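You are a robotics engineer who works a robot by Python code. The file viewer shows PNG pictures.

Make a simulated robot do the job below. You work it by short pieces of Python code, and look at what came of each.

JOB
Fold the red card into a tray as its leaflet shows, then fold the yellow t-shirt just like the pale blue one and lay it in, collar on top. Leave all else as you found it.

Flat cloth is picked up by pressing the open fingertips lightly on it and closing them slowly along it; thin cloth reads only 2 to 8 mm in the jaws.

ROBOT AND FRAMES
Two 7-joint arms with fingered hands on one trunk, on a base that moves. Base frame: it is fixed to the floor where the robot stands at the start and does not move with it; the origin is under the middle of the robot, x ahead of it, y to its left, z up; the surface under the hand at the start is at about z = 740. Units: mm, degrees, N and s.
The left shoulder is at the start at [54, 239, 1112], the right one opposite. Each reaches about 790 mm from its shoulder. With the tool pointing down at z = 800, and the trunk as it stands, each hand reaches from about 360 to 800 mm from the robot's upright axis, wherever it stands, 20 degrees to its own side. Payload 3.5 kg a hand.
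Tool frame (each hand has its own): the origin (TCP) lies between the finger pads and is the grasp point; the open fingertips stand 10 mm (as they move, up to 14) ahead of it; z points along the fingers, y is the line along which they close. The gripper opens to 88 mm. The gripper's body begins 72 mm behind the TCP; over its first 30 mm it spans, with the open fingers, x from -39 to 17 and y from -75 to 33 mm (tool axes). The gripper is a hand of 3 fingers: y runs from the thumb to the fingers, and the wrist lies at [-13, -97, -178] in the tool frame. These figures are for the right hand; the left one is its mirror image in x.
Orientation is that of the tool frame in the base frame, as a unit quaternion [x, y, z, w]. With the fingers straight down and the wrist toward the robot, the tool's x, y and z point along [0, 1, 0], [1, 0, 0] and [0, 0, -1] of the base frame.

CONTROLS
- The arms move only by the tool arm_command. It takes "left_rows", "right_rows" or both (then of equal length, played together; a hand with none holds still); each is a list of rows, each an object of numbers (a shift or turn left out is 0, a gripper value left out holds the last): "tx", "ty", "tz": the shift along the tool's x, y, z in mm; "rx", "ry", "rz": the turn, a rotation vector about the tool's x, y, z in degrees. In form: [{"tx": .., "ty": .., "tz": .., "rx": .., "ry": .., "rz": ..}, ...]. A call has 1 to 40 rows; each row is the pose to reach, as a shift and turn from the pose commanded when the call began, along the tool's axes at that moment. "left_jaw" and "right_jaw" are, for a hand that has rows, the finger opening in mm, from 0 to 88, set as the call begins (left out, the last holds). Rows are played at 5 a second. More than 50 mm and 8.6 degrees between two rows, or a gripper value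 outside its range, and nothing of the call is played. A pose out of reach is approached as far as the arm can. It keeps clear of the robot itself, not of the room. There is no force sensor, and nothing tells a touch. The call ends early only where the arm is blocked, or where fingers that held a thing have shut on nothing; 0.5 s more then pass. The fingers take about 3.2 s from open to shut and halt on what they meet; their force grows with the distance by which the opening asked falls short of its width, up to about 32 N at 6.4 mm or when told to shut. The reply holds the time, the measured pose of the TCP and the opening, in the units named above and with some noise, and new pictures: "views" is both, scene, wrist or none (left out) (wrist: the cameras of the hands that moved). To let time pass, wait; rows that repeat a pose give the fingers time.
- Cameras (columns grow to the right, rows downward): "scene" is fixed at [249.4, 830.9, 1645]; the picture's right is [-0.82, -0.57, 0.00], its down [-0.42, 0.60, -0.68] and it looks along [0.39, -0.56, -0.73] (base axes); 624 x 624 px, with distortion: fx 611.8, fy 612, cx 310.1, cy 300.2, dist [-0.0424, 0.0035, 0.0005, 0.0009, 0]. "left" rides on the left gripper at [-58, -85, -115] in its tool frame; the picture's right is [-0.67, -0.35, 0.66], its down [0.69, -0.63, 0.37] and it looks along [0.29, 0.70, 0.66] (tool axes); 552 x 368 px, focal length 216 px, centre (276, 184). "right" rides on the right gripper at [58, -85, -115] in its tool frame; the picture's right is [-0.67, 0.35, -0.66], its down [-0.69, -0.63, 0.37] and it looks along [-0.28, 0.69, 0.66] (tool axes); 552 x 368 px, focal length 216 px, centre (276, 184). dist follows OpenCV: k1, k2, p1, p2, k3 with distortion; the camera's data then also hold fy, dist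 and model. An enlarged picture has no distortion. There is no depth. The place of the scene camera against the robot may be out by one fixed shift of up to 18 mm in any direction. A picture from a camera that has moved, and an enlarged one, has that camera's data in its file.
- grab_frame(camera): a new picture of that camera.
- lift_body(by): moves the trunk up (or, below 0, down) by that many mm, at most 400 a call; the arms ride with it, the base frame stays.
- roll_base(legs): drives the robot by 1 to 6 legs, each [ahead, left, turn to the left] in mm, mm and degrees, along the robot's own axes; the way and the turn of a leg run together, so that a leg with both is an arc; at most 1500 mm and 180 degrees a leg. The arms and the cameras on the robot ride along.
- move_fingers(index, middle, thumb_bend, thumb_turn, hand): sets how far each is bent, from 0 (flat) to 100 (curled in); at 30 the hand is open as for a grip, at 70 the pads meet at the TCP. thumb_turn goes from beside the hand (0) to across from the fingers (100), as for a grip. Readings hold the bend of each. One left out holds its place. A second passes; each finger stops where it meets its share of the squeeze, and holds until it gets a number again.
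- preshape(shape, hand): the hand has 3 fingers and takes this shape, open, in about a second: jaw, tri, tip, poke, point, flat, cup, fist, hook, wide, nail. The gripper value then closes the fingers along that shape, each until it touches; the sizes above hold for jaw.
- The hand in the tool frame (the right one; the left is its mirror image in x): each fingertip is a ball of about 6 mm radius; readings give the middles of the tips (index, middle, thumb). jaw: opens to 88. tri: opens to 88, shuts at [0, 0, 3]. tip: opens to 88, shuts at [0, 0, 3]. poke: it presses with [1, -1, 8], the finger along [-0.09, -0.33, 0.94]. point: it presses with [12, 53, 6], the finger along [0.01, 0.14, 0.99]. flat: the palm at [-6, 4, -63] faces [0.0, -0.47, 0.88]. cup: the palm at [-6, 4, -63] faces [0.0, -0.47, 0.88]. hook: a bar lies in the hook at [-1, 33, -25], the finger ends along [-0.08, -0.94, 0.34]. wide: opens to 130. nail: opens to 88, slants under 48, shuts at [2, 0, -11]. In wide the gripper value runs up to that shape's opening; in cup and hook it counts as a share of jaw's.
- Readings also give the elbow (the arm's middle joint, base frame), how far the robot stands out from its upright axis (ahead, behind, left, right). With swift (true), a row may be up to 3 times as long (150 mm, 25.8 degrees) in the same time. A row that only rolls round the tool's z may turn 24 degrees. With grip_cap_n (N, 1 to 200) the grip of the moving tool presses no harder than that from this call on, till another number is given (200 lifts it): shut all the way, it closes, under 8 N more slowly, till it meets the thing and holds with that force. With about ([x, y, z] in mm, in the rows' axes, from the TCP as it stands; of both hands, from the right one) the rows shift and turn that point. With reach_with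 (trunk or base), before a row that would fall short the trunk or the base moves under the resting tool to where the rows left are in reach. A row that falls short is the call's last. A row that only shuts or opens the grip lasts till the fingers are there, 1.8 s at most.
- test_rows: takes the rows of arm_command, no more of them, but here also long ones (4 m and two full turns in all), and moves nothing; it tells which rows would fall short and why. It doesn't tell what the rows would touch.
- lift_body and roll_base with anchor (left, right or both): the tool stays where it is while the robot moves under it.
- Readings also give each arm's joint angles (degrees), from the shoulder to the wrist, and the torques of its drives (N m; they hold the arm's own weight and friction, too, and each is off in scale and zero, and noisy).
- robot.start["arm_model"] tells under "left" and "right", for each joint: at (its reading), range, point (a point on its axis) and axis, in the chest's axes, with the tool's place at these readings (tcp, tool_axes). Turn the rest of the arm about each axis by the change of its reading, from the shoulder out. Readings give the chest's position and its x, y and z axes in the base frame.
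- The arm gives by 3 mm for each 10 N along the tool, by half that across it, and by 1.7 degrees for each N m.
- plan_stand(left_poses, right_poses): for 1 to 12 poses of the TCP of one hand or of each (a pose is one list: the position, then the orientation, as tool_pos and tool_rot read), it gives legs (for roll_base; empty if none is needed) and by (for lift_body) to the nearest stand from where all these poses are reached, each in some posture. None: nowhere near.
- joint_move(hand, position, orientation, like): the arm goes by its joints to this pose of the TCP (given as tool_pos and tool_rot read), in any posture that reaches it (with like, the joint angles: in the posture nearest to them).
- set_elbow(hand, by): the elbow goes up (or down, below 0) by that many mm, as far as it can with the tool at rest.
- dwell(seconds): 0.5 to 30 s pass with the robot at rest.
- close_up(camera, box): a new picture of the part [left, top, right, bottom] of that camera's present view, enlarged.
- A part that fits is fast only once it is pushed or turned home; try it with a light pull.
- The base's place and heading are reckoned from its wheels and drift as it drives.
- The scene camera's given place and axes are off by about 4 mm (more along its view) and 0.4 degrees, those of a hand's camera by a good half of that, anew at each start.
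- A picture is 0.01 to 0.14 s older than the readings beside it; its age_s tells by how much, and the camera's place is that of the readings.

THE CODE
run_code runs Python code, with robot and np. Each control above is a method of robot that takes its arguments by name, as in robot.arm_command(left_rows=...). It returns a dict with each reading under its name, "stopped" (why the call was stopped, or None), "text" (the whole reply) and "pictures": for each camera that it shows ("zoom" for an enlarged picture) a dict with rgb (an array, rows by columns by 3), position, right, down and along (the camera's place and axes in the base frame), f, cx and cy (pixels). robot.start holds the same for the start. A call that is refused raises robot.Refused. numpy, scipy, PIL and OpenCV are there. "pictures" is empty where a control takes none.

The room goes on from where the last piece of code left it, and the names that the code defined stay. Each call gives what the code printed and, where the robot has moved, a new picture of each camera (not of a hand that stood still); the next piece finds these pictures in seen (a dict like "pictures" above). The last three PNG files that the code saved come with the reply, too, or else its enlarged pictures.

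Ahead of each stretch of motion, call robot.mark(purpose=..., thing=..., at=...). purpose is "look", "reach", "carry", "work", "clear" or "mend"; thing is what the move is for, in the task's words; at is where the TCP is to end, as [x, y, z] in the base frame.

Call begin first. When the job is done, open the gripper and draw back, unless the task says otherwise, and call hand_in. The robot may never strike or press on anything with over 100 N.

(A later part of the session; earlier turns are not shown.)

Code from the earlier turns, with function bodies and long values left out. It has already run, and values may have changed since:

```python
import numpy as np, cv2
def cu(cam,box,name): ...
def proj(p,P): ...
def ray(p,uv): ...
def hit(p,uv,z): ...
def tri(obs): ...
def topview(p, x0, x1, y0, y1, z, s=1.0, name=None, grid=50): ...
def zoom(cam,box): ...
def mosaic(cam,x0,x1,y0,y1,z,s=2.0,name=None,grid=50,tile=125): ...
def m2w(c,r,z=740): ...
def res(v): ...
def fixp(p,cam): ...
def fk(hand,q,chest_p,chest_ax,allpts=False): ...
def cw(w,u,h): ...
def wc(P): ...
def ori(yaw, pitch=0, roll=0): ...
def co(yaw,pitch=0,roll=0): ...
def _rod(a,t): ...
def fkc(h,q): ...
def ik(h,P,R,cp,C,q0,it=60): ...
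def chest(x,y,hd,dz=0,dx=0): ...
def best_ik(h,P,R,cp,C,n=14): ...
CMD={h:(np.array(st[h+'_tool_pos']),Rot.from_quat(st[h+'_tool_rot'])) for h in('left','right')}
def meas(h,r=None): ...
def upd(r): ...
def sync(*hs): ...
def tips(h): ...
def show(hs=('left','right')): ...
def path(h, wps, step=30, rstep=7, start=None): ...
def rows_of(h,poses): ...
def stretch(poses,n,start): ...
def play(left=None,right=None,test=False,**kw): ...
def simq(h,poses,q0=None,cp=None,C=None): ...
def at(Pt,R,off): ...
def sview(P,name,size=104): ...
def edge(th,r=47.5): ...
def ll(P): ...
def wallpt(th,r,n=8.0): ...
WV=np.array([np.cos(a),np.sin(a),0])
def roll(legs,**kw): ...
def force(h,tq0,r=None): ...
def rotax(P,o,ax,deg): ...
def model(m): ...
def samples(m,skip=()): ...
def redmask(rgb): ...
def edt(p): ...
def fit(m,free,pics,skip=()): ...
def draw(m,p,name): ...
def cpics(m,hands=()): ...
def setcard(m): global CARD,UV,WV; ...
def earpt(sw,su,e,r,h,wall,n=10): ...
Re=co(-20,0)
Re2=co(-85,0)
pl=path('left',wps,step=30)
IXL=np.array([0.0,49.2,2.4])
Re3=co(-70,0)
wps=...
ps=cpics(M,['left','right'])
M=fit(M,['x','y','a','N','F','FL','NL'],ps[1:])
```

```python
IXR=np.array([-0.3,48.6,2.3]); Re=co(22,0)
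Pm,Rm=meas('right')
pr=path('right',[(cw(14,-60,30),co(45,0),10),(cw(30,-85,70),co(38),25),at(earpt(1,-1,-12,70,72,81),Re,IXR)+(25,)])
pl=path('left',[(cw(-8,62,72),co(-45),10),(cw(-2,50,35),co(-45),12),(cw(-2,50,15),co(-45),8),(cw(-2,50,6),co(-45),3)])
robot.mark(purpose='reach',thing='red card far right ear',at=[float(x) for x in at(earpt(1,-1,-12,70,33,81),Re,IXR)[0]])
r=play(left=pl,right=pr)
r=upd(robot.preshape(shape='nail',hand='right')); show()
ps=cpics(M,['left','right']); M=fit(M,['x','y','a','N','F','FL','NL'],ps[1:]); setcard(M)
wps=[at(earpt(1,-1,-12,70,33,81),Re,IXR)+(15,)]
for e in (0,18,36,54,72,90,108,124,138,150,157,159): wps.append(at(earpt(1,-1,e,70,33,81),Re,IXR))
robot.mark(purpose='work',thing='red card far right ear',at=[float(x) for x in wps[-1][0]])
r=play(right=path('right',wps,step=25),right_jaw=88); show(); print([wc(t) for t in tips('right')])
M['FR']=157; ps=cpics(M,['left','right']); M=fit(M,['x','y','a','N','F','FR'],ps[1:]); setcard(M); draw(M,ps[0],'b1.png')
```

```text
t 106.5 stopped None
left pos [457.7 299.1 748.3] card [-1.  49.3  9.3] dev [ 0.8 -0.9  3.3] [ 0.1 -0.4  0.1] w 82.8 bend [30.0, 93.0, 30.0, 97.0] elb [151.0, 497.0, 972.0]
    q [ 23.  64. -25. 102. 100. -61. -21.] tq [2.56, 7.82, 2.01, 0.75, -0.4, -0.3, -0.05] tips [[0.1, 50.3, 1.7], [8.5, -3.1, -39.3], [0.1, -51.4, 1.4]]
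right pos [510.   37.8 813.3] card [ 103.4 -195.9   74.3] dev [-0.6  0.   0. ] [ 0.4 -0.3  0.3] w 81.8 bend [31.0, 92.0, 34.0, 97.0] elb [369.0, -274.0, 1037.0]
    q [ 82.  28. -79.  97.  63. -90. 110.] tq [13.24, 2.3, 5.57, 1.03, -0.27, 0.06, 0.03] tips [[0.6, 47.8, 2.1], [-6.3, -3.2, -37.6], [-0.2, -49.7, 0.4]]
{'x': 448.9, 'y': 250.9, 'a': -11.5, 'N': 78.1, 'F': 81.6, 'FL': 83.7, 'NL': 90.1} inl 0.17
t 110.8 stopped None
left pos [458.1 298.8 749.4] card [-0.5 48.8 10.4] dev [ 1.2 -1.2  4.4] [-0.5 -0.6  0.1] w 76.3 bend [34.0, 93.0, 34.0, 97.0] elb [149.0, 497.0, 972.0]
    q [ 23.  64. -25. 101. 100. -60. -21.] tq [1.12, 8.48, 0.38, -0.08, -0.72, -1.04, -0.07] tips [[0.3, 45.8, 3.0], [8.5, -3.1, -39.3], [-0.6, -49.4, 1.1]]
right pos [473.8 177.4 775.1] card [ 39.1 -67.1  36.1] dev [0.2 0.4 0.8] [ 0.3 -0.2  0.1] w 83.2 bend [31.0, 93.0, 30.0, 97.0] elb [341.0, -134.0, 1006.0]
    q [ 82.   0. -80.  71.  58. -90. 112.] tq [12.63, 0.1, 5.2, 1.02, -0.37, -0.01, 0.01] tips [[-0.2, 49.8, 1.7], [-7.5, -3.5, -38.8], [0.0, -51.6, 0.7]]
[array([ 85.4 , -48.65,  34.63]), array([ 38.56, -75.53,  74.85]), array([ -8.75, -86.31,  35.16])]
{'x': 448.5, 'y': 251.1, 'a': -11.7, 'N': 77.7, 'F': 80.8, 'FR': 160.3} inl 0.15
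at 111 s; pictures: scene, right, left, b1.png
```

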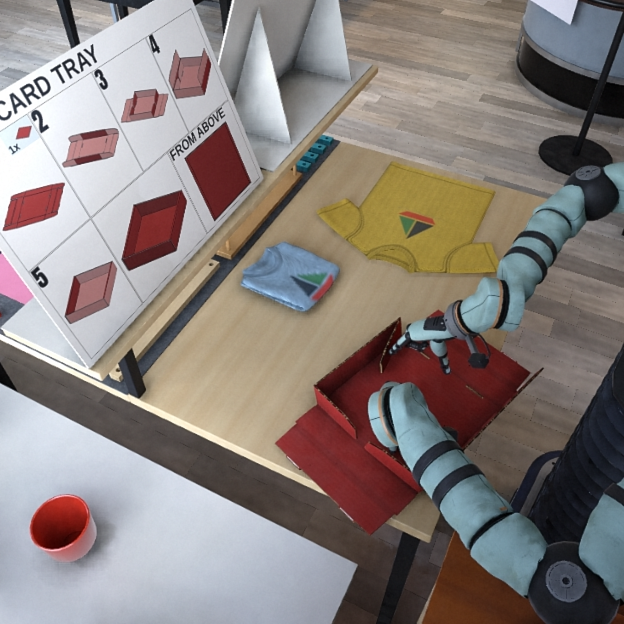

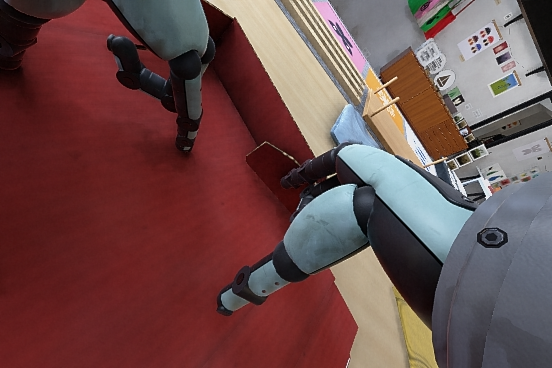

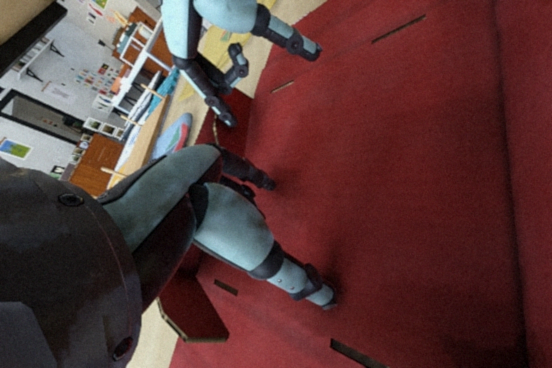

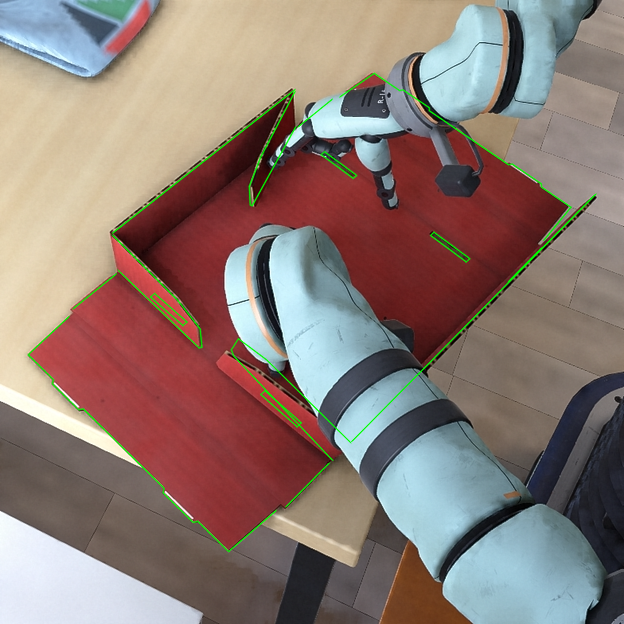

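```python
Re2=co(105,0)
wps=[at(cw(62,-85,33),Re,IXR),at(cw(50,-130,33),co(32),IXR),at(cw(30,-165,48),co(50),IXR),at(cw(-70,-178,74),co(80),IXR),at(cw(-137,-180,70),co(100),IXR),at(earpt(-1,-1,-12,70,37,78),Re2,IXR)+(16,)]
pr=path('right',wps,step=30)
w2=[at(earpt(-1,-1,e,70,37,78),co(105-min(e,140)/5,0),IXR) for e in (0,18,36,54,72,90,108,124,138,150,158,162)]
pr2=path('right',w2,step=25,start=pr[-1])
t=play(right=pr+pr2,test=True)
for q,err,mg,el in simq('right',pr+pr2)[::4]: print(q.round(),round(err),round(mg),el.round())
if 'every row is in reach' in t['text']:
    robot.mark(purpose='reach',thing='red card near right ear',at=[float(x) for x in wps[-1][0]])
    r=play(right=pr); show(['right'])
    if not r['stopped']:
        robot.mark(purpose='work',thing='red card near right ear',at=[float(x) for x in w2[-1][0]])
        r=play(right=pr2); show(); print([wc(t) for t in tips('right')])
        M.update(FR=88,NR=160,NL=80); ps=cpics(M,['left','right']); M=fit(M,['x','y','a','N','F','FR','NR','NL','FL'],ps[1:]); setcard(M); draw(M,ps[0],'b1.png')
```

```text
every row is in reach
right fingertips at the last pose, as now bent (base frame): [[351.0, 223.0, 777.0], [335.0, 173.0, 817.0], [309.0, 133.0, 777.0]]
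[ 81.   3. -80.  77.  59. -94. 115.] 0 26 [ 344. -150. 1001.]
[ 78.  22. -84. 105.  55. -88. 107.] 0 39 [ 359. -254. 1007.]
[ 79.  34. -87. 119.  54. -71.  84.] 0 25 [ 360. -311. 1035.]
[ 83.  37. -90. 127.  57. -58.  62.] 0 17 [ 364. -319. 1059.]
[ 84.  34. -96. 124.  59. -47.  43.] 0 20 [ 367. -302. 1055.]
[ 85.  36. -96. 118.  61. -42.  39.] 0 26 [ 366. -313. 1060.]
[ 84.  24. -90. 105.  60. -52.  56.] 0 39 [ 370. -252. 1039.]
[ 83.  12. -89. 100.  56. -63.  71.] 0 35 [ 361. -193. 1019.]
t 117.0 stopped None
right pos [273.2  58.1 777.5] card [-132.6 -224.4   38.5] dev [ 0.7  0.4 -0.8] [ 0.1 -0.2  0.1] w 87.9 bend [30.0, 93.0, 30.0, 97.0] elb [369.0, -297.0, 1053.0]
    q [ 85.  33. -98. 123.  58. -45.  42.] tq [10.96, 2.51, 4.69, 1.8, -0.02, 0.32, 0.05] tips [[0.1, 49.0, 1.7], [-7.5, -3.5, -38.8], [0.0, -51.6, 0.7]]
t 119.9 stopped None
left pos [458.8 298.7 750. ] card [ 0.5 48.7 11. ] dev [ 1.9 -1.3  5. ] [-0.5 -0.7 -0.2] w 72.8 bend [35.0, 93.0, 38.0, 98.0] elb [150.0, 496.0, 972.0]
    q [ 23.  64. -25. 101. 100. -61. -22.] tq [-0.65, 7.65, -0.17, -0.3, -0.63, -1.19, -0.01] tips [[-1.2, 44.0, 3.1], [8.5, -3.1, -39.3], [-1.1, -47.9, 0.0]]
right pos [330.2 178.6 778.8] card [-101.2  -94.9   39.8] dev [0.2 0.4 0.5] [ 0.2 -0.2 -0. ] w 88.0 bend [28.0, 93.0, 30.0, 97.0] elb [362.0, -189.0, 1022.0]
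    q [ 84.  12. -89. 100.  56. -64.  73.] tq [10.83, 0.46, 5.33, 1.38, -0.22, 0.35, 0.01] tips [[0.0, 50.5, 1.1], [-7.5, -3.5, -38.8], [0.0, -51.6, 0.7]]
[array([-89.8 , -45.68,  38.92]), array([ -94.76, -100.14,   78.59]), array([-112.84, -145.15,   38.88])]
{'x': 449.1, 'y': 251.0, 'a': -11.5, 'N': 77.4, 'F': 80.8, 'FR': 89.6, 'NR': 160.9, 'NL': 83.0, 'FL': 84.0} inl 0.19
at 120 s; pictures: scene, right, left, b1.png
```

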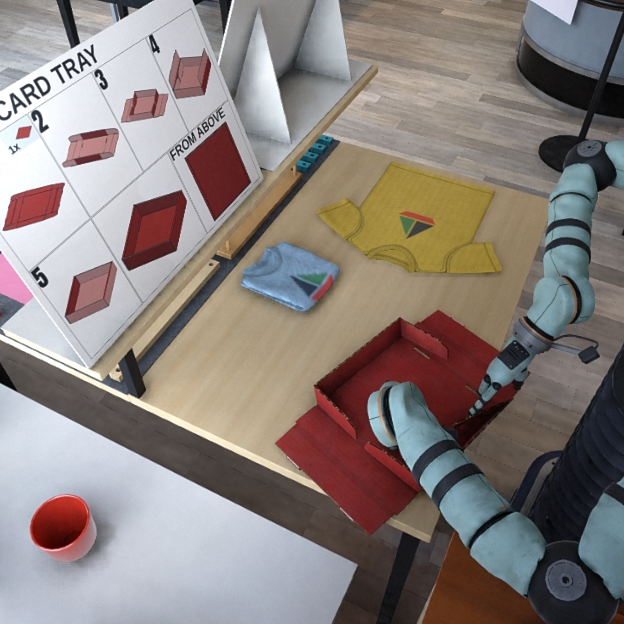

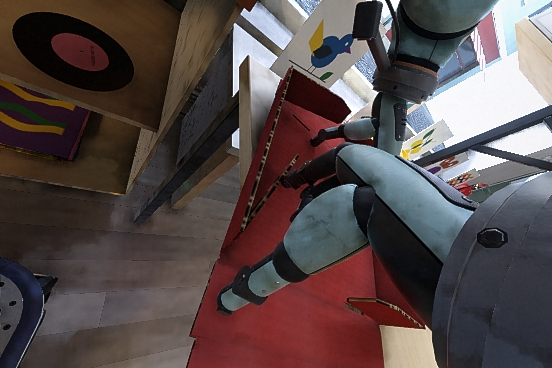

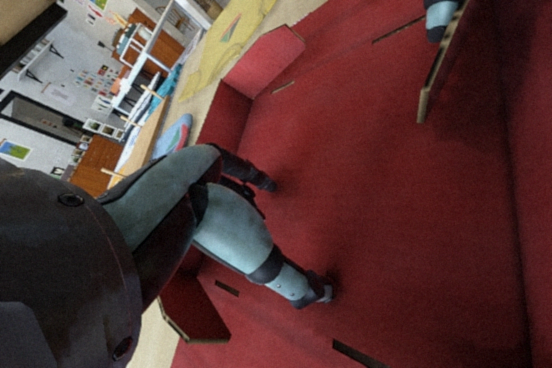

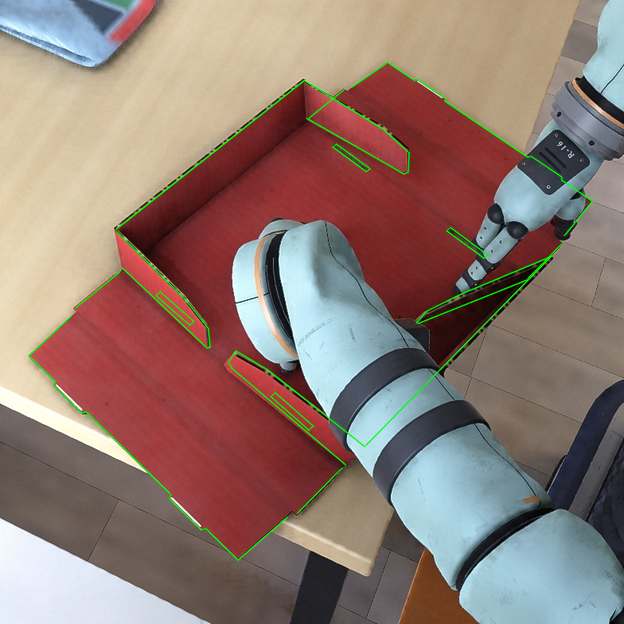

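```python
wps=[at(cw(-68,-80,37),co(80),IXR),at(cw(-55,-115,37),co(85),IXR),at(cw(-56,-150,44),co(90,3),IXR),at(cw(-80,-245,35),co(90,20),IXR)]
robot.mark(purpose='reach',thing='red card right end wall',at=[float(x) for x in wps[-1][0]])
pr=path('right',wps,step=22); t=play(right=pr,test=True)
r=play(right=pr)
r=upd(robot.preshape(shape='wide',hand='right')); show(); print([wc(t) for t in tips('right')])
M.update(NR=88); ps=cpics(M,['left','right']); M=fit(M,['x','y','a','N','F','FR','NR','NL','FL'],ps[1:]); setcard(M); draw(M,ps[0],'b1.png')
z=sview(meas('right')[0],'b2.png',130)
```

```text
every row is in reach
right fingertips at the last pose, as now bent (base frame): [[322.0, 29.0, 774.0], [316.0, -35.0, 794.0], [303.0, -64.0, 740.0]]
t 124.3 stopped None
left pos [458.7 298.1 750.1] card [ 0.1 48.1 11.1] dev [ 1.8 -1.9  5.1] [-0.5 -0.7 -0. ] w 73.1 bend [35.0, 93.0, 38.0, 98.0] elb [150.0, 497.0, 971.0]
    q [ 23.  64. -25. 101. 100. -60. -22.] tq [-0.33, 7.83, -0.19, 0.19, -0.65, -1.18, 0.03] tips [[-0.4, 43.9, 4.7], [8.5, -3.1, -39.3], [-1.1, -47.9, 0.1]]
right pos [313.1 -17.3 758.9] card [ -79.8 -290.    19.9] dev [ 0.8  1.3 -0.6] [0.3 0.  0.1] w 127.9 bend [13.0, 20.0, 0.0, 100.0] elb [269.0, -437.0, 993.0]
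    q [ 57.  56. -86. 126.  25. -22.  39.] tq [8.27, 3.81, 4.02, 2.97, -0.05, 0.47, 0.03] tips [[4.6, 70.4, -11.5], [-9.8, 65.7, -8.6], [0.2, -70.5, -12.5]]
[array([ -84.41, -227.92,   55.05]), array([ -70.01, -231.3 ,   50.69]), array([ -79.86, -360.46,    7.23])]
{'x': 449.1, 'y': 251.1, 'a': -11.5, 'N': 77.4, 'F': 81.2, 'FR': 89.1, 'NR': 81.9, 'NL': 83.3, 'FL': 83.8} inl 0.16
at 126 s; pictures: scene, right, b1.png, b2.png
```

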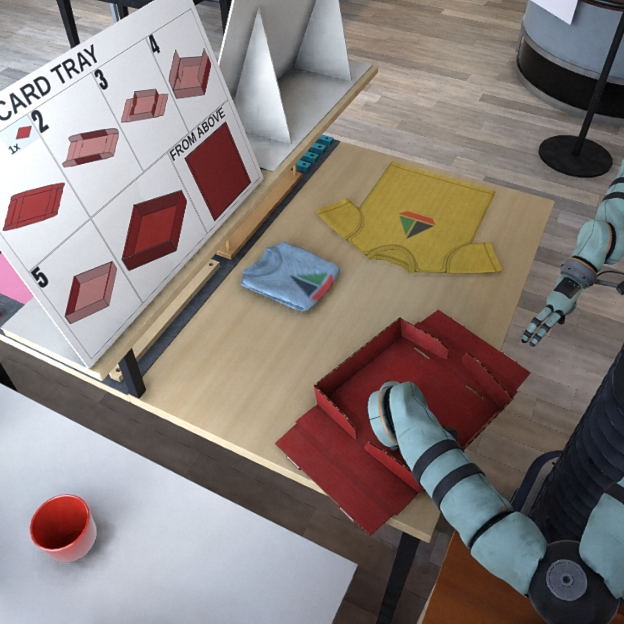

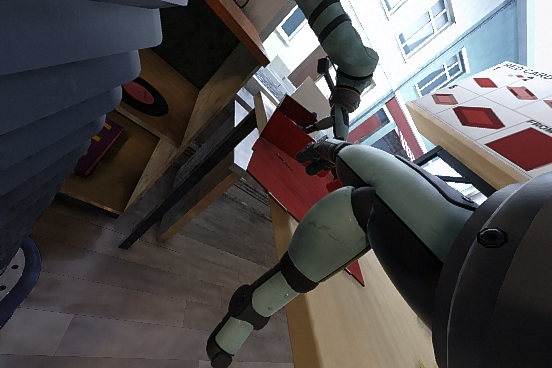

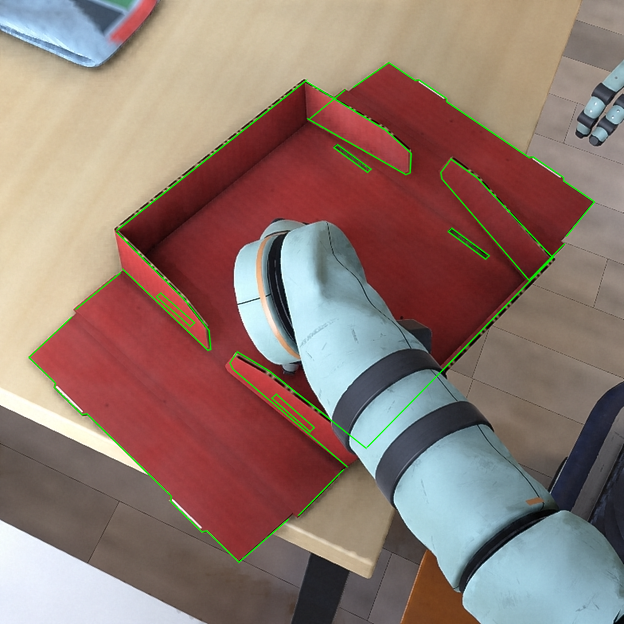

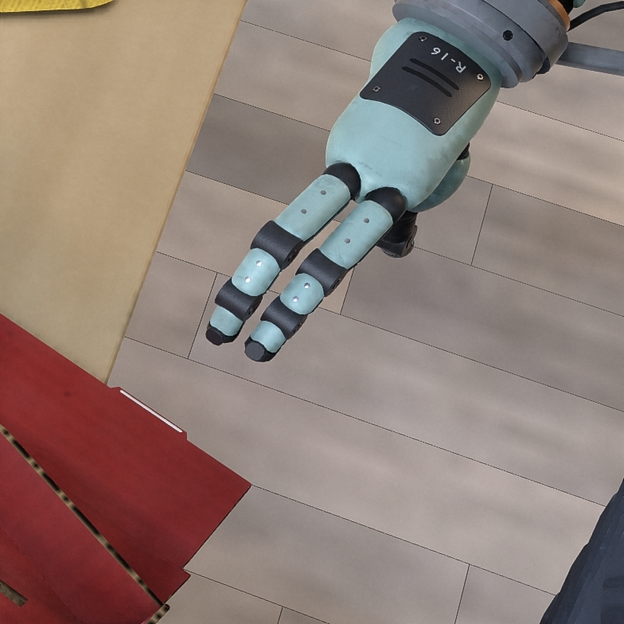

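```python
def hitw(p,uv,w):
    d=ray(p,uv); o=p['position']; t=((cw(w,0,0)-o)@WV)/(d@WV); return o+d*t
P,R=meas('right')
for uv in [(260,346),(283,321),(322,272),(385,205)]:
    X=hitw(z,uv,-84.4); print(wc(X),R.inv().apply(X-P))
print(proj(z,tips('right')))
r=robot.grab_frame(camera='right'); print(r.keys())
zz=cu('right',[280,110,370,180],'b1.png')
```

```text
[ -84.4  -231.25   52.56] [  4.43  66.45 -10.3 ]
[ -84.4  -245.76   55.2 ] [  4.45  53.75 -17.79]
[ -84.4  -267.13   66.47] [  4.48  37.6  -35.76]
[ -84.4  -308.72   72.45] [  4.52   0.64 -55.77]
[[257.23 346.84]
 [226.13 327.86]
 [395.06 240.21]]
dict_keys(['stopped', 'text', 'taken', 'pictures'])
at 128 s; pictures: b1.png
```

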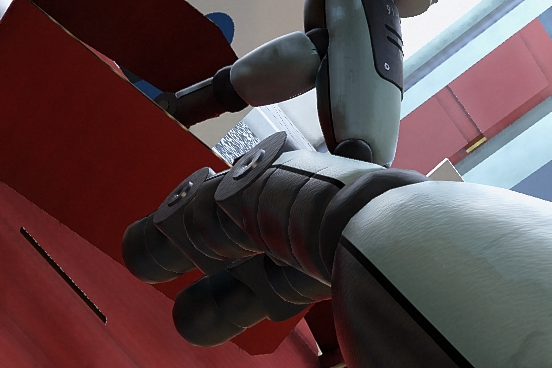

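```python
def hitx(p,uv,h,x):
    P,R=meas(h); o=R.inv().apply(p['position']-P); d=R.inv().apply(ray(p,uv)); return o+d*(x-o[0])/d[0]
print(hitx(zz,(152,252),'right',4.6),hitx(zz,(188,195),'right',12.6),hitx(zz,(255,162),'right',13))
print(proj(zz,tips('right')[:2]))
```

```text
[  4.6   71.59 -10.11] [ 12.6   62.47 -27.89] [ 13.    57.39 -42.42]
[[156.32 252.19]
 [189.99 335.11]]
at 128 s; pictures: none, as the robot has not moved
```

```python
IW=np.array([4.6,70.4,-11.5])
def ep(su,w,s,h): return cw(w,su*(114-s),h)
def pol(th,r): t=np.radians(th); return -r*np.cos(t),1+r*np.sin(t)
Rw=co(90,24)
wps=[at(ep(-1,-86,-123,12),Rw,IW)+(22,),at(ep(-1,-86,-118,-15),Rw,IW)+(14,),at(ep(-1,-86,-99,-15),Rw,IW)+(7,)]
for th,rr,w,p in ((-3,97,-86,24),(4,96,-86,24),(12,95,-86,24),(22,94,-86,24),(33,93,-86,23),(44,92,-82,22),(52,90,-68,21),(58,88,-50,20)):
    wps.append(at(ep(-1,w,*pol(th,rr)),co(90,p),IW))
pr=path('right',wps,step=20); t=play(right=pr,test=True)
if 'every row is in reach' in t['text']:
    robot.mark(purpose='work',thing='red card right end wall',at=[float(x) for x in wps[-1][0]])
    r=play(right=pr); show(); print([wc(t) for t in tips('right')])
    M.update(R1=55,R2=8,R3=6,NR=90); ps=cpics(M,['left','right']); M=fit(M,['x','y','a','N','F','FR','NR','R1','R2'],ps[1:]); setcard(M); draw(M,ps[0],'b1.png'); draw(M,ps[-2],'b2.png')
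```

```text
every row is in reach
right fingertips at the last pose, as now bent (base frame): [[368.0, 103.0, 816.0], [383.0, 102.0, 814.0], [345.0, -27.0, 767.0]]
t 133.6 stopped None
left pos [458.7 298.  750. ] card [ 0.1 47.9 11. ] dev [ 1.8 -2.   5. ] [-0.5 -0.7 -0. ] w 70.9 bend [36.0, 93.0, 38.0, 97.0] elb [150.0, 497.0, 971.0]
    q [ 23.  64. -25. 101. 100. -60. -22.] tq [-0.21, 8.12, -0.31, -0.35, -0.6, -1.2, -0.03] tips [[0.1, 43.5, 2.7], [8.5, -3.1, -39.3], [-1.1, -47.9, 0.1]]
right pos [361.   42.8 780. ] card [ -44.9 -221.6   41. ] dev [0.7 1.1 0.3] [ 0.7 -0.2  0.2] w 130.0 bend [13.0, 14.0, 0.0, 100.0] elb [318.0, -382.0, 1003.0]
    q [ 67.  46. -86. 117.  35. -23.  40.] tq [10.23, 2.39, 5.37, 2.24, -0.16, 0.4, 0.09] tips [[4.5, 70.1, -13.0], [-8.4, 71.6, -12.6], [0.1, -71.2, -13.3]]
[array([ -49.74, -160.66,   77.97]), array([ -36.85, -159.06,   78.13]), array([ -44.72, -292.9 ,   28.24])]
{'x': 449.4, 'y': 250.9, 'a': -11.4, 'N': 76.5, 'F': 81.7, 'FR': 88.7, 'NR': 80.8, 'R1': 50.9, 'R2': 24.0} inl 0.15
at 134 s; pictures: scene, right, b1.png, b2.png
```

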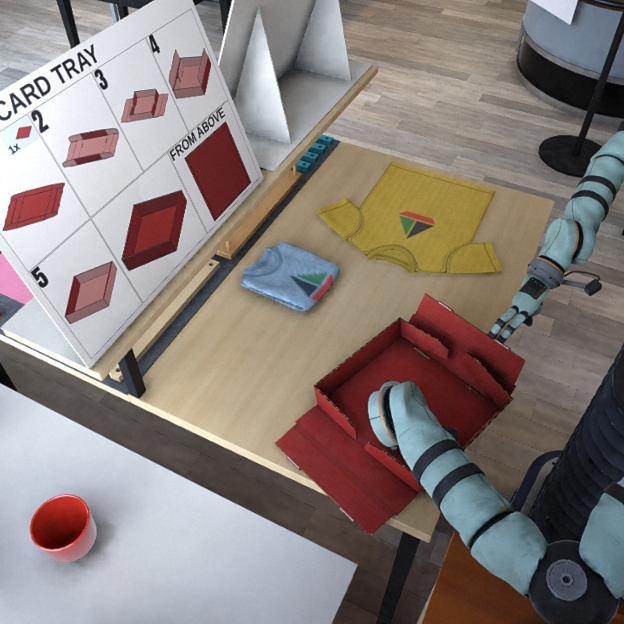

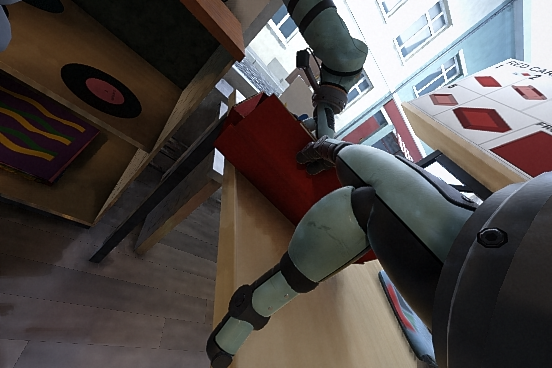

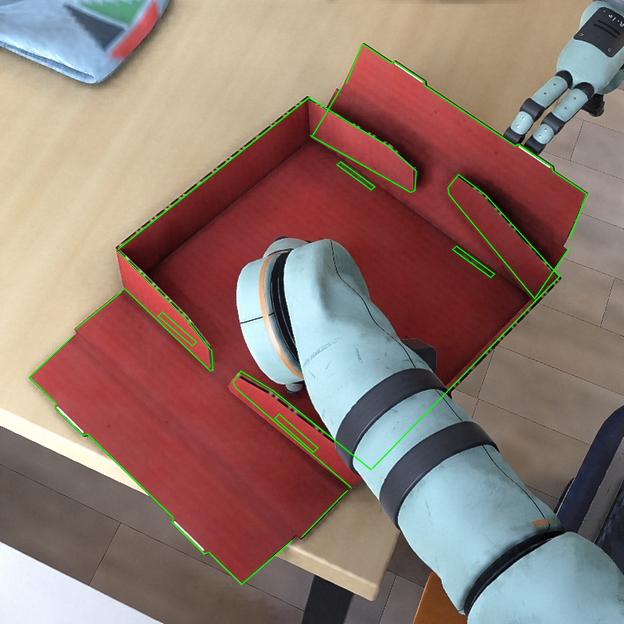

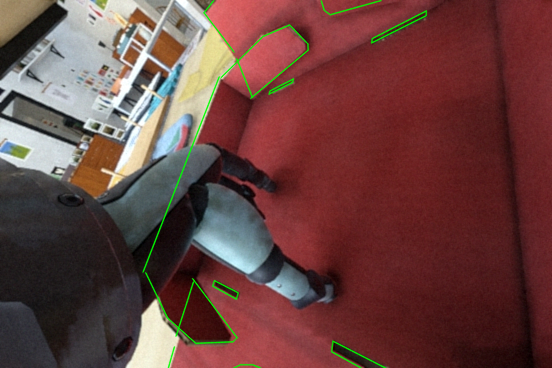

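```python
def tipoff(g): return np.array([-2,np.interp(g,[0,44,88,130],[6,28,49.5,70.8]),np.interp(g,[0,44,88,110,130],[3,5,2.5,-4,-12.7])])
Rp=co(90,20); pr=[]
P,R=CMD['right']; s0=wc(P+R.apply(tipoff(130))); print(s0)
n=16
for i in range(1,n+1):
    f=i/n; g=max(44,130-30*max(0,i*0.2-0.1))
    s=(s0[1]+114)+f*(-22-(s0[1]+114)); h=s0[2]+f*(85-s0[2]); w=s0[0]*(1-min(1,f*1.2))
    pr.append(at(ep(-1,w,s,h),Rp,tipoff(g)))
robot.mark(purpose='work',thing='red card right end wall',at=[float(x) for x in pr[-1][0]])
r=play(right=pr,right_jaw=44); show(); print([wc(t) for t in tips('right')])
M.update(R1=68,R2=25,R3=12,NR=85); ps=cpics(M,['left','right']); M=fit(M,['x','y','a','N','F','FR','NR','R1','R2','R3'],ps[1:]); setcard(M); draw(M,ps[0],'b1.png'); draw(M,ps[-1],'b2.png')
```

```text
[ -43.96 -160.54   76.89]
t 137.4 stopped None
left pos [458.8 298.3 750.1] card [-0.1 48.3 11.1] dev [ 1.9 -1.7  5.1] [-0.5 -0.9  0.1] w 71.9 bend [35.0, 93.0, 38.0, 97.0] elb [149.0, 497.0, 971.0]
    q [ 23.  64. -25. 101. 100. -60. -22.] tq [-0.33, 7.5, -0.23, 0.03, -0.62, -1.23, 0.03] tips [[0.1, 43.5, 2.7], [8.5, -3.1, -39.3], [-1.1, -47.9, 0.1]]
right pos [416.   91.5 818.6] card [  -1.3 -162.9   79.6] dev [ 0.9  1.  -0.5] [ 0.7 -0.2 -0.1] w 44.5 bend [50.0, 50.0, 50.0, 100.0] elb [362.0, -327.0, 1057.0]
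    q [ 83.  39. -91. 107.  44. -18.  42.] tq [11.98, 1.82, 6.34, 1.02, -0.08, 0.54, 0.04] tips [[5.5, 28.7, 3.6], [-10.8, 28.2, 2.0], [-0.3, -29.4, 3.2]]
[array([  -6.75, -134.76,   86.39]), array([   9.55, -135.81,   87.71]), array([  -1.  , -189.25,   66.2 ])]
{'x': 449.1, 'y': 251.0, 'a': -11.5, 'N': 77.1, 'F': 81.6, 'FR': 88.8, 'NR': 84.9, 'R1': 75.3, 'R2': 49.4, 'R3': -31.2} inl 0.16
at 138 s; pictures: scene, right, b1.png, b2.png
```

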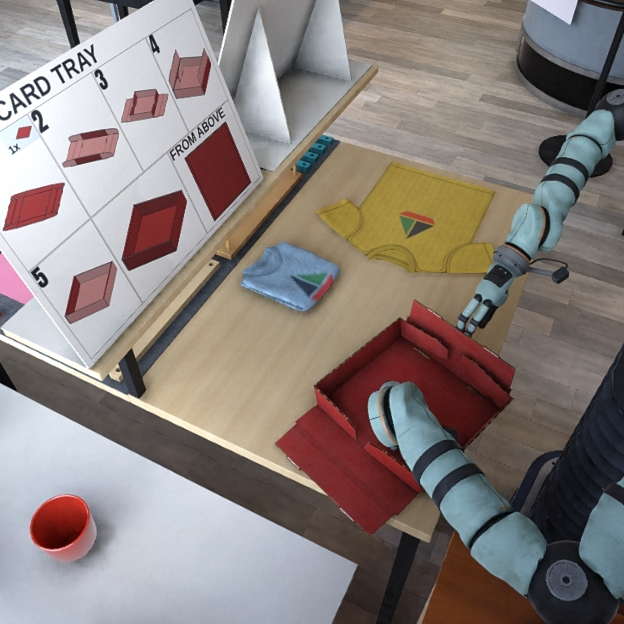

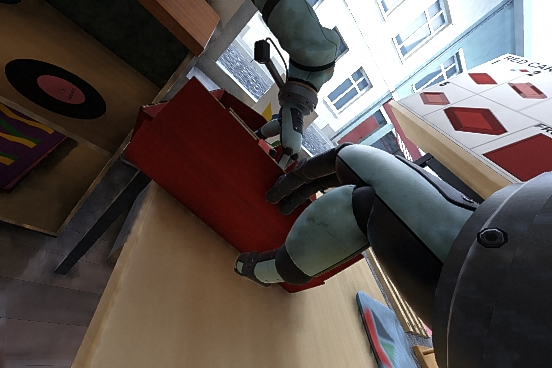

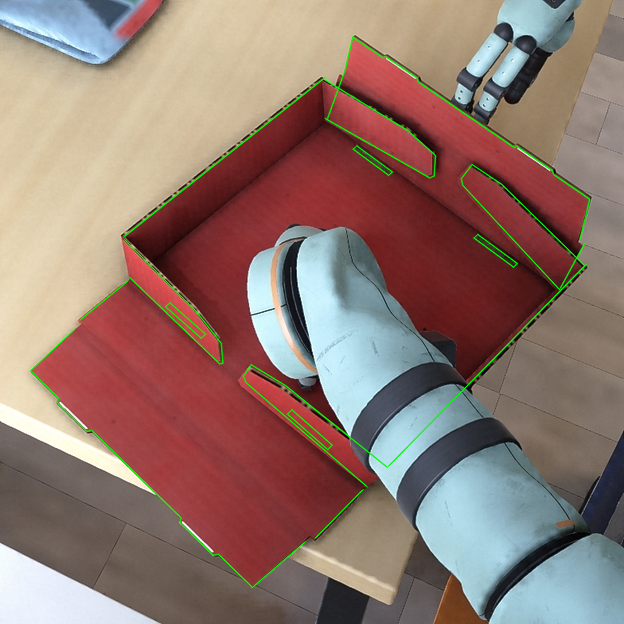

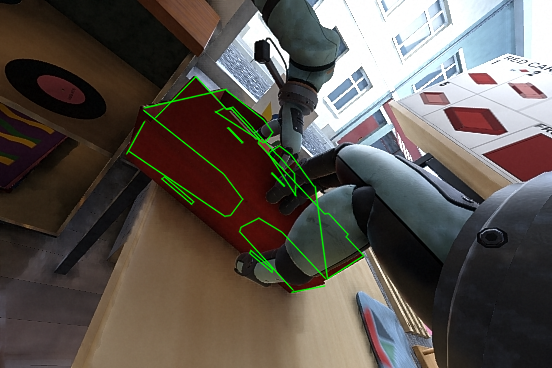

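```python
FT=np.array([-2.6,28.5,2.9])
wps=[at(ep(-1,0,s,h),Rp,FT) for s,h in((-10,88),(1,87),(11,85),(20,81),(28,75),(35,68),(40,60))]
robot.mark(purpose='work',thing='red card right inner wall',at=[float(x) for x in wps[-1][0]])
r=play(right=path('right',wps,step=12)); show(); print([wc(t) for t in tips('right')])
print(force('right',[11.98,1.82,6.34,1.02,-0.08,0.54,0.04]))
M.update(R1=88,R2=50,R3=35,NR=90,N=82,F=85); ps=cpics(M,['left','right']); M=fit(M,['x','y','a','N','F','R1','R2','R3'],ps[1:]); setcard(M); draw(M,ps[0],'b1.png')
z=sview(ep(-1,0,10,40),'b2.png',150); z=cu('left',[180,0,480,200],'b3.png')
```

```text
t 139.6 stopped None
left pos [458.6 298.3 750.1] card [-0.1 48.2 11.1] dev [ 1.7 -1.7  5.1] [-0.5 -0.9  0.1] w 72.0 bend [35.0, 93.0, 38.0, 97.0] elb [150.0, 497.0, 971.0]
    q [ 23.  64. -25. 101. 100. -60. -22.] tq [-0.33, 7.51, -0.26, -0.35, -0.57, -1.21, -0.01] tips [[0.1, 43.5, 2.7], [8.5, -3.1, -39.3], [-1.1, -47.9, 0.1]]
right pos [426.9 153.  794.8] card [  -2.2 -100.5   55.8] dev [0.6 1.2 2.8] [ 0.6 -0.   0.1] w 44.9 bend [49.0, 51.0, 50.0, 100.0] elb [370.0, -263.0, 1038.0]
    q [ 84.  26. -92.  93.  45. -16.  41.] tq [11.13, 1.62, 4.09, -0.04, -0.1, -0.08, 0.04] tips [[4.6, 29.0, 2.6], [-9.6, 27.9, 2.5], [-0.3, -29.4, 3.2]]
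[array([ -6.92, -72.44,  63.58]), array([  7.28, -73.46,  63.27]), array([  -1.87, -126.88,   42.46])]
[-1.63 -2.13  5.63]
{'x': 447.8, 'y': 250.5, 'a': -11.7, 'N': 76.1, 'F': 74.7, 'R1': 87.0, 'R2': 74.8, 'R3': 5.4} inl 0.13
at 141 s; pictures: scene, right, b1.png, b2.png, b3.png
```

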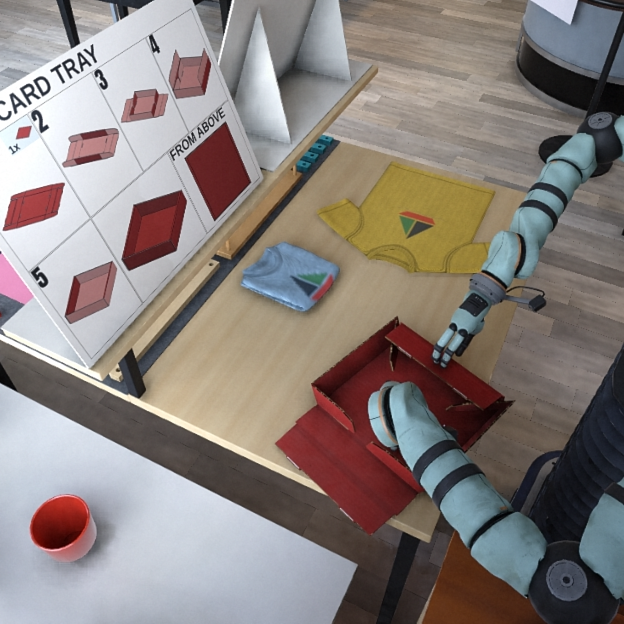

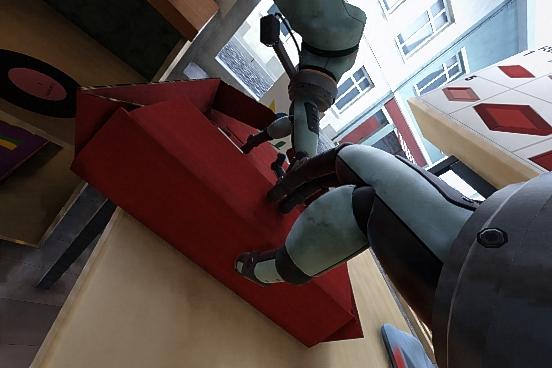

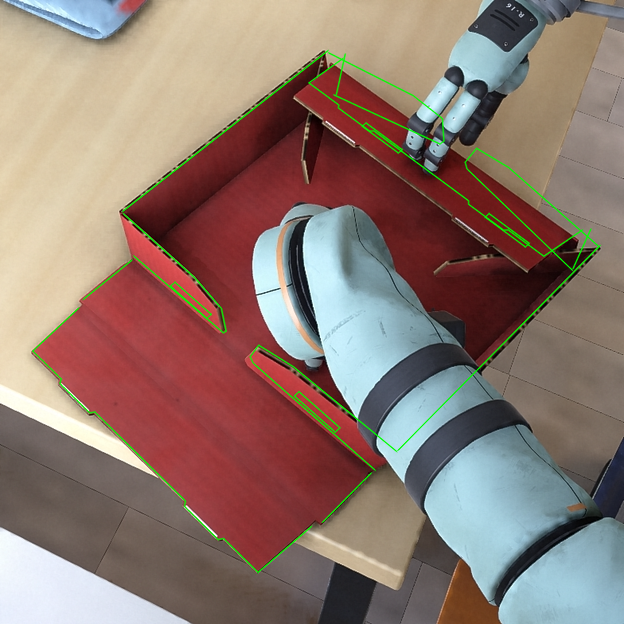

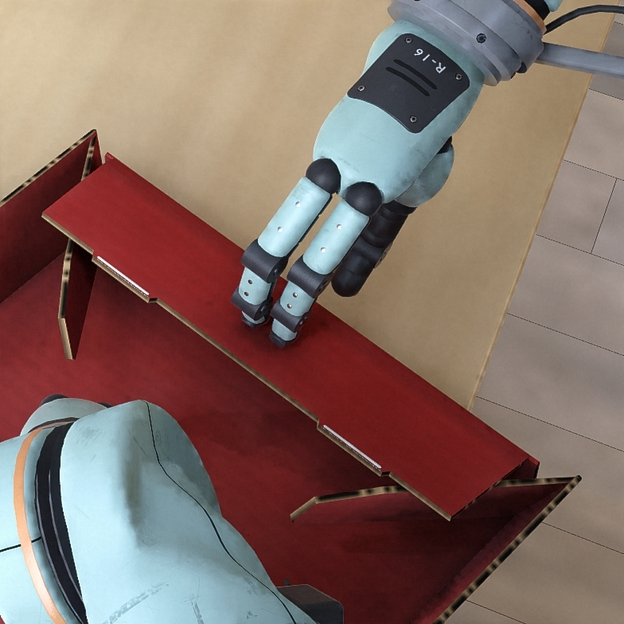

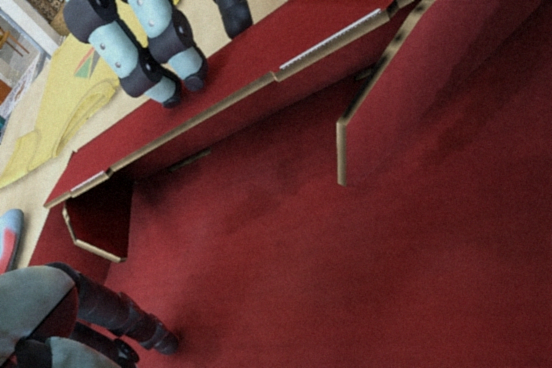

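```python
M.update(R1=110,R2=45,R3=22,NR=140,FR=140,N=74,F=76); ps=cpics(M,['left','right'])
M=fit(M,['x','y','a','N','F','R1','R2','R3','NR','FR'],ps[1:]+[z]); setcard(M); draw(M,ps[3],'b1.png'); draw(M,z,'b2.png'); draw(M,ps[-1],'b3.png')
def sec(m,e='R'):
    a1,a2,a3=np.radians(np.cumsum([m[e+'1'],m[e+'2'],m[e+'3']])); p=np.array([0,2.]); out=[]
    for a_,l in((a1,48.5),(a2,7),(a3,46.5)): p=p+l*np.array([-np.cos(a_),np.sin(a_)]); out.append(p.round(1))
    return out
print(sec(M))
```

```text
{'x': 449.2, 'y': 251.2, 'a': -11.4, 'N': 70.8, 'F': 71.9, 'R1': 100.8, 'R2': 42.2, 'R3': 41.5, 'NR': 143.8, 'FR': 147.1} inl 0.18
[array([ 9.1, 49.6]), array([14.7, 53.9]), array([61. , 50.2])]
at 143 s; pictures: b1.png, b2.png, b3.png
```

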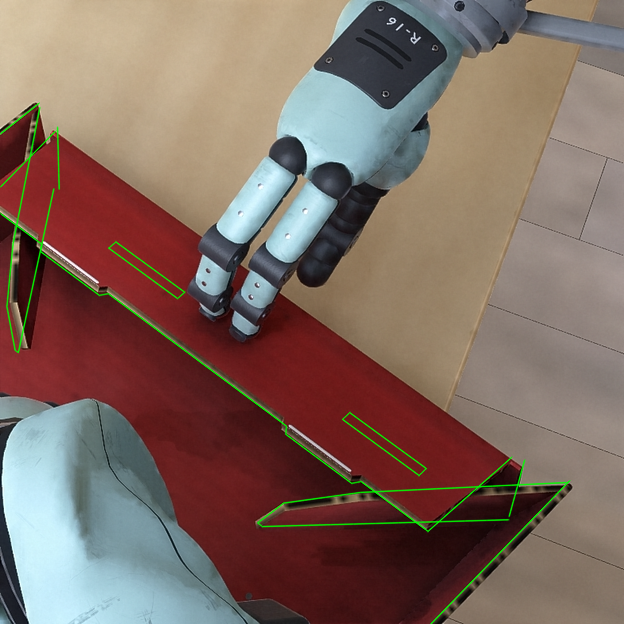

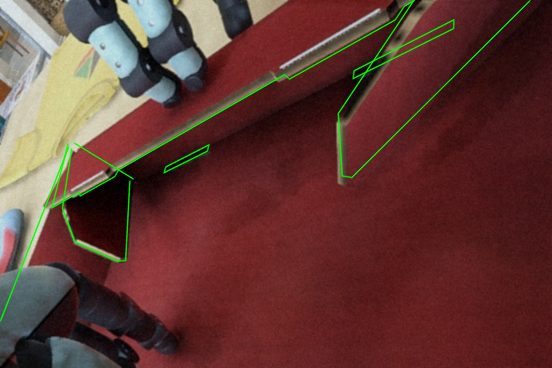

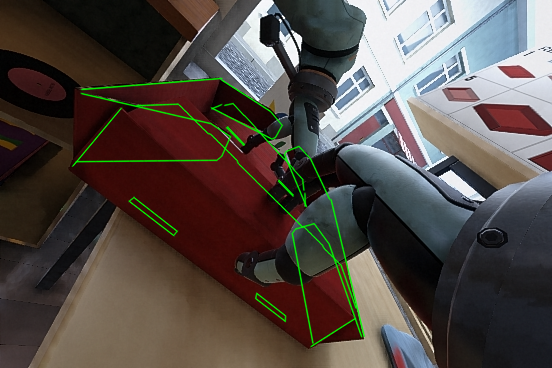

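```python
wps=[at(ep(-1,0,s,h),Rp,FT) for s,h in((33,64),(25,68),(16,71),(9,72),(3,72))]
robot.mark(purpose='mend',thing='red card right end wall',at=[float(x) for x in wps[-1][0]])
r=play(right=path('right',wps,step=10)); show(); print([wc(t) for t in tips('right')])
print(force('right',[11.98,1.82,6.34,1.02,-0.08,0.54,0.04]))
z=cu('left',[180,0,480,200],'b3.png')
M.update(R1=75,R2=40,R3=38,NR=92,FR=92,N=76,F=79); ps=cpics(M,['left','right']); M=fit(M,['x','y','a','N','F','R1','R2','R3','NR','FR'],ps[1:]+[z]); setcard(M); draw(M,ps[3],'b1.png'); print(sec(M))
z2=sview(ep(-1,0,10,40),'b2.png',150)
```

```text
t 144.6 stopped None
left pos [458.7 298.4 750.1] card [ 0.  48.1 11.1] dev [ 1.8 -1.6  5.1] [-0.5 -0.7  0.1] w 72.0 bend [35.0, 93.0, 38.0, 97.0] elb [149.0, 497.0, 971.0]
    q [ 23.  64. -25. 101. 100. -60. -22.] tq [0.53, 7.59, -0.28, 0.06, -0.64, -1.27, 0.04] tips [[0.1, 43.5, 2.7], [8.5, -3.1, -39.3], [-1.1, -47.9, 0.1]]
right pos [420.2 116.6 804.4] card [  -1.9 -137.7   65.4] dev [0.9 0.9 0.4] [0.4 0.1 0.1] w 43.4 bend [51.0, 51.0, 50.0, 100.0] elb [366.0, -300.0, 1045.0]
    q [ 82.  33. -92. 101.  45. -18.  41.] tq [12.46, 2.78, 4.6, 0.87, 0.05, 0.28, -0.02] tips [[4.8, 26.8, 3.2], [-8.9, 27.1, 3.1], [-0.3, -29.4, 3.2]]
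[array([  -6.72, -111.49,   71.74]), array([   6.98, -111.23,   71.9 ]), array([  -1.61, -164.17,   52.17])]
[ 0.66  3.48 -0.  ]
{'x': 449.0, 'y': 251.1, 'a': -11.4, 'N': 70.9, 'F': 72.0, 'R1': 83.6, 'R2': 63.1, 'R3': -14.7, 'NR': 96.2, 'FR': 97.1} inl 0.15
[array([-5.4, 50.2]), array([ 0.5, 54. ]), array([31.6, 88.6])]
at 146 s; pictures: scene, right, b3.png, b1.png, b2.png
```

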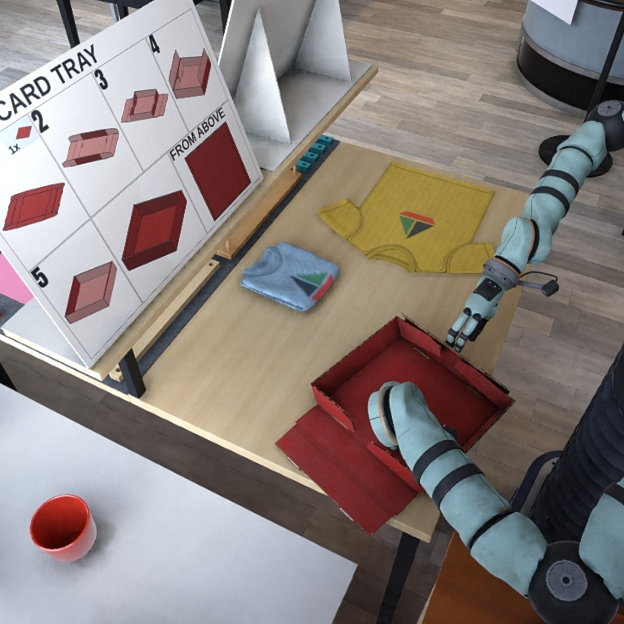

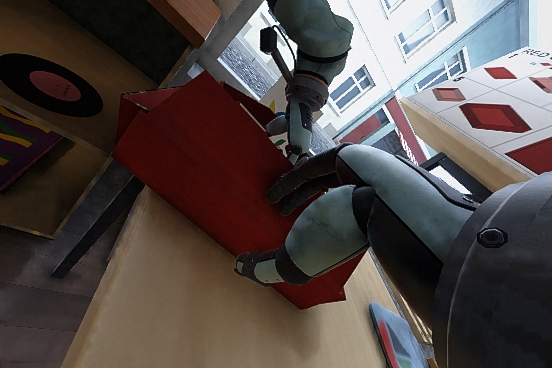

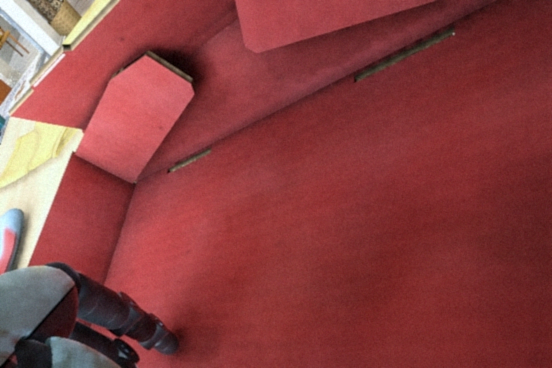

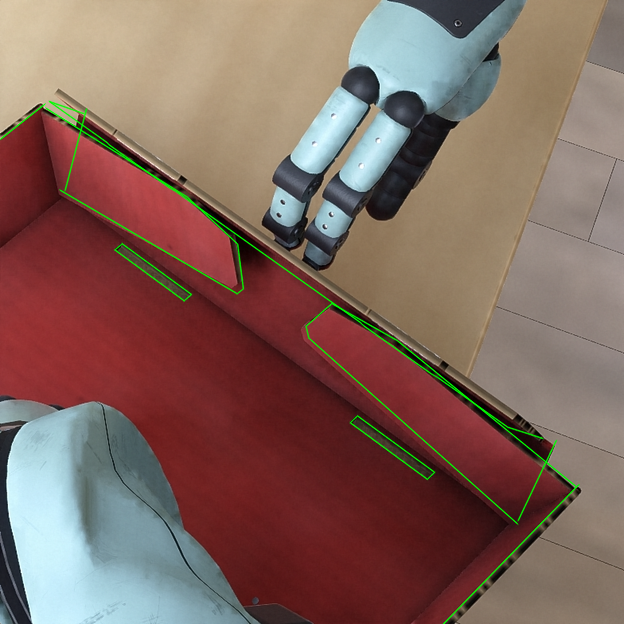

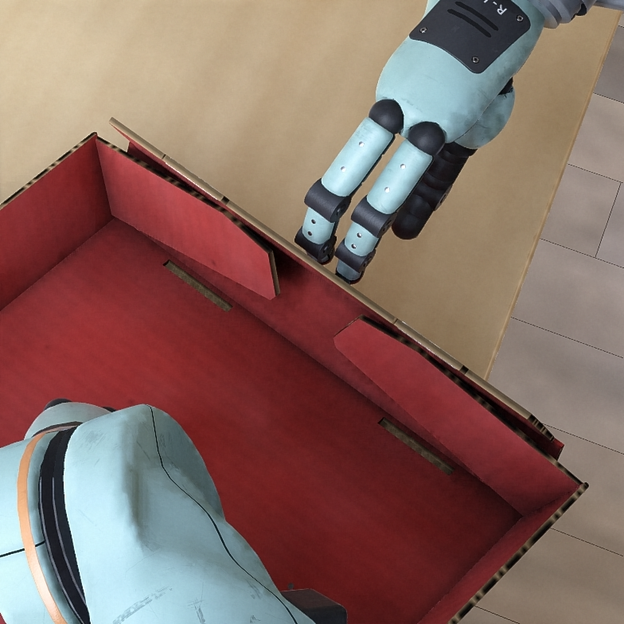

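```python
wps=[at(ep(-1,0,s,h),Rp,FT) for s,h in((-12,78),(-30,80),(-48,78))]
robot.mark(purpose='mend',thing='red card right end wall',at=[float(x) for x in wps[-1][0]])
r=play(right=path('right',wps,step=16)); show(); print([wc(t) for t in tips('right')])
z=cu('left',[180,0,480,200],'b3.png')
M.update(R1=57,R2=20,R3=15,NR=88,FR=90,N=73,F=74); ps=cpics(M,['left','right']); M=fit(M,['x','y','a','N','F','R1','R2','NR','FR','NL','FL'],ps[1:]+[z]); setcard(M); draw(M,ps[0],'b1.png'); print(sec(M))
```

```text
t 147.8 stopped None
left pos [458.5 298.1 750.1] card [-0.  47.9 11.1] dev [ 1.6 -1.9  5.1] [-0.5 -0.7 -0. ] w 71.1 bend [36.0, 93.0, 38.0, 97.0] elb [149.0, 497.0, 971.0]
    q [ 23.  64. -25. 101. 100. -60. -22.] tq [0.31, 8.01, -0.59, -0.21, -0.78, -1.28, 0.08] tips [[0.1, 43.5, 2.7], [8.5, -3.1, -39.3], [-1.1, -47.9, 0.1]]
right pos [409.6  66.1 809.6] card [  -2.  -189.2   70.6] dev [ 0.7  0.5 -0.4] [ 0.3  0.  -0. ] w 44.6 bend [49.0, 50.0, 50.0, 100.0] elb [353.0, -349.0, 1054.0]
    q [ 80.  43. -92. 110.  43. -17.  40.] tq [12.36, 2.69, 5.11, 0.67, 0.07, 0.54, 0.0] tips [[4.4, 28.2, 4.3], [-9.4, 28.7, 3.5], [-0.3, -29.4, 3.2]]
[array([  -6.37, -161.24,   76.34]), array([   7.43, -161.04,   77.25]), array([  -1.67, -215.65,   57.42])]
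{'x': 449.2, 'y': 251.1, 'a': -11.4, 'N': 70.9, 'F': 72.0, 'R1': 52.4, 'R2': 28.2, 'NR': 80.8, 'FR': 89.1, 'NL': 90.0, 'FL': 83.6} inl 0.14
[array([-29.6,  40.4]), array([-30.7,  47.4]), array([-26.1,  93.6])]
at 148 s; pictures: scene, right, b3.png, b1.png
```

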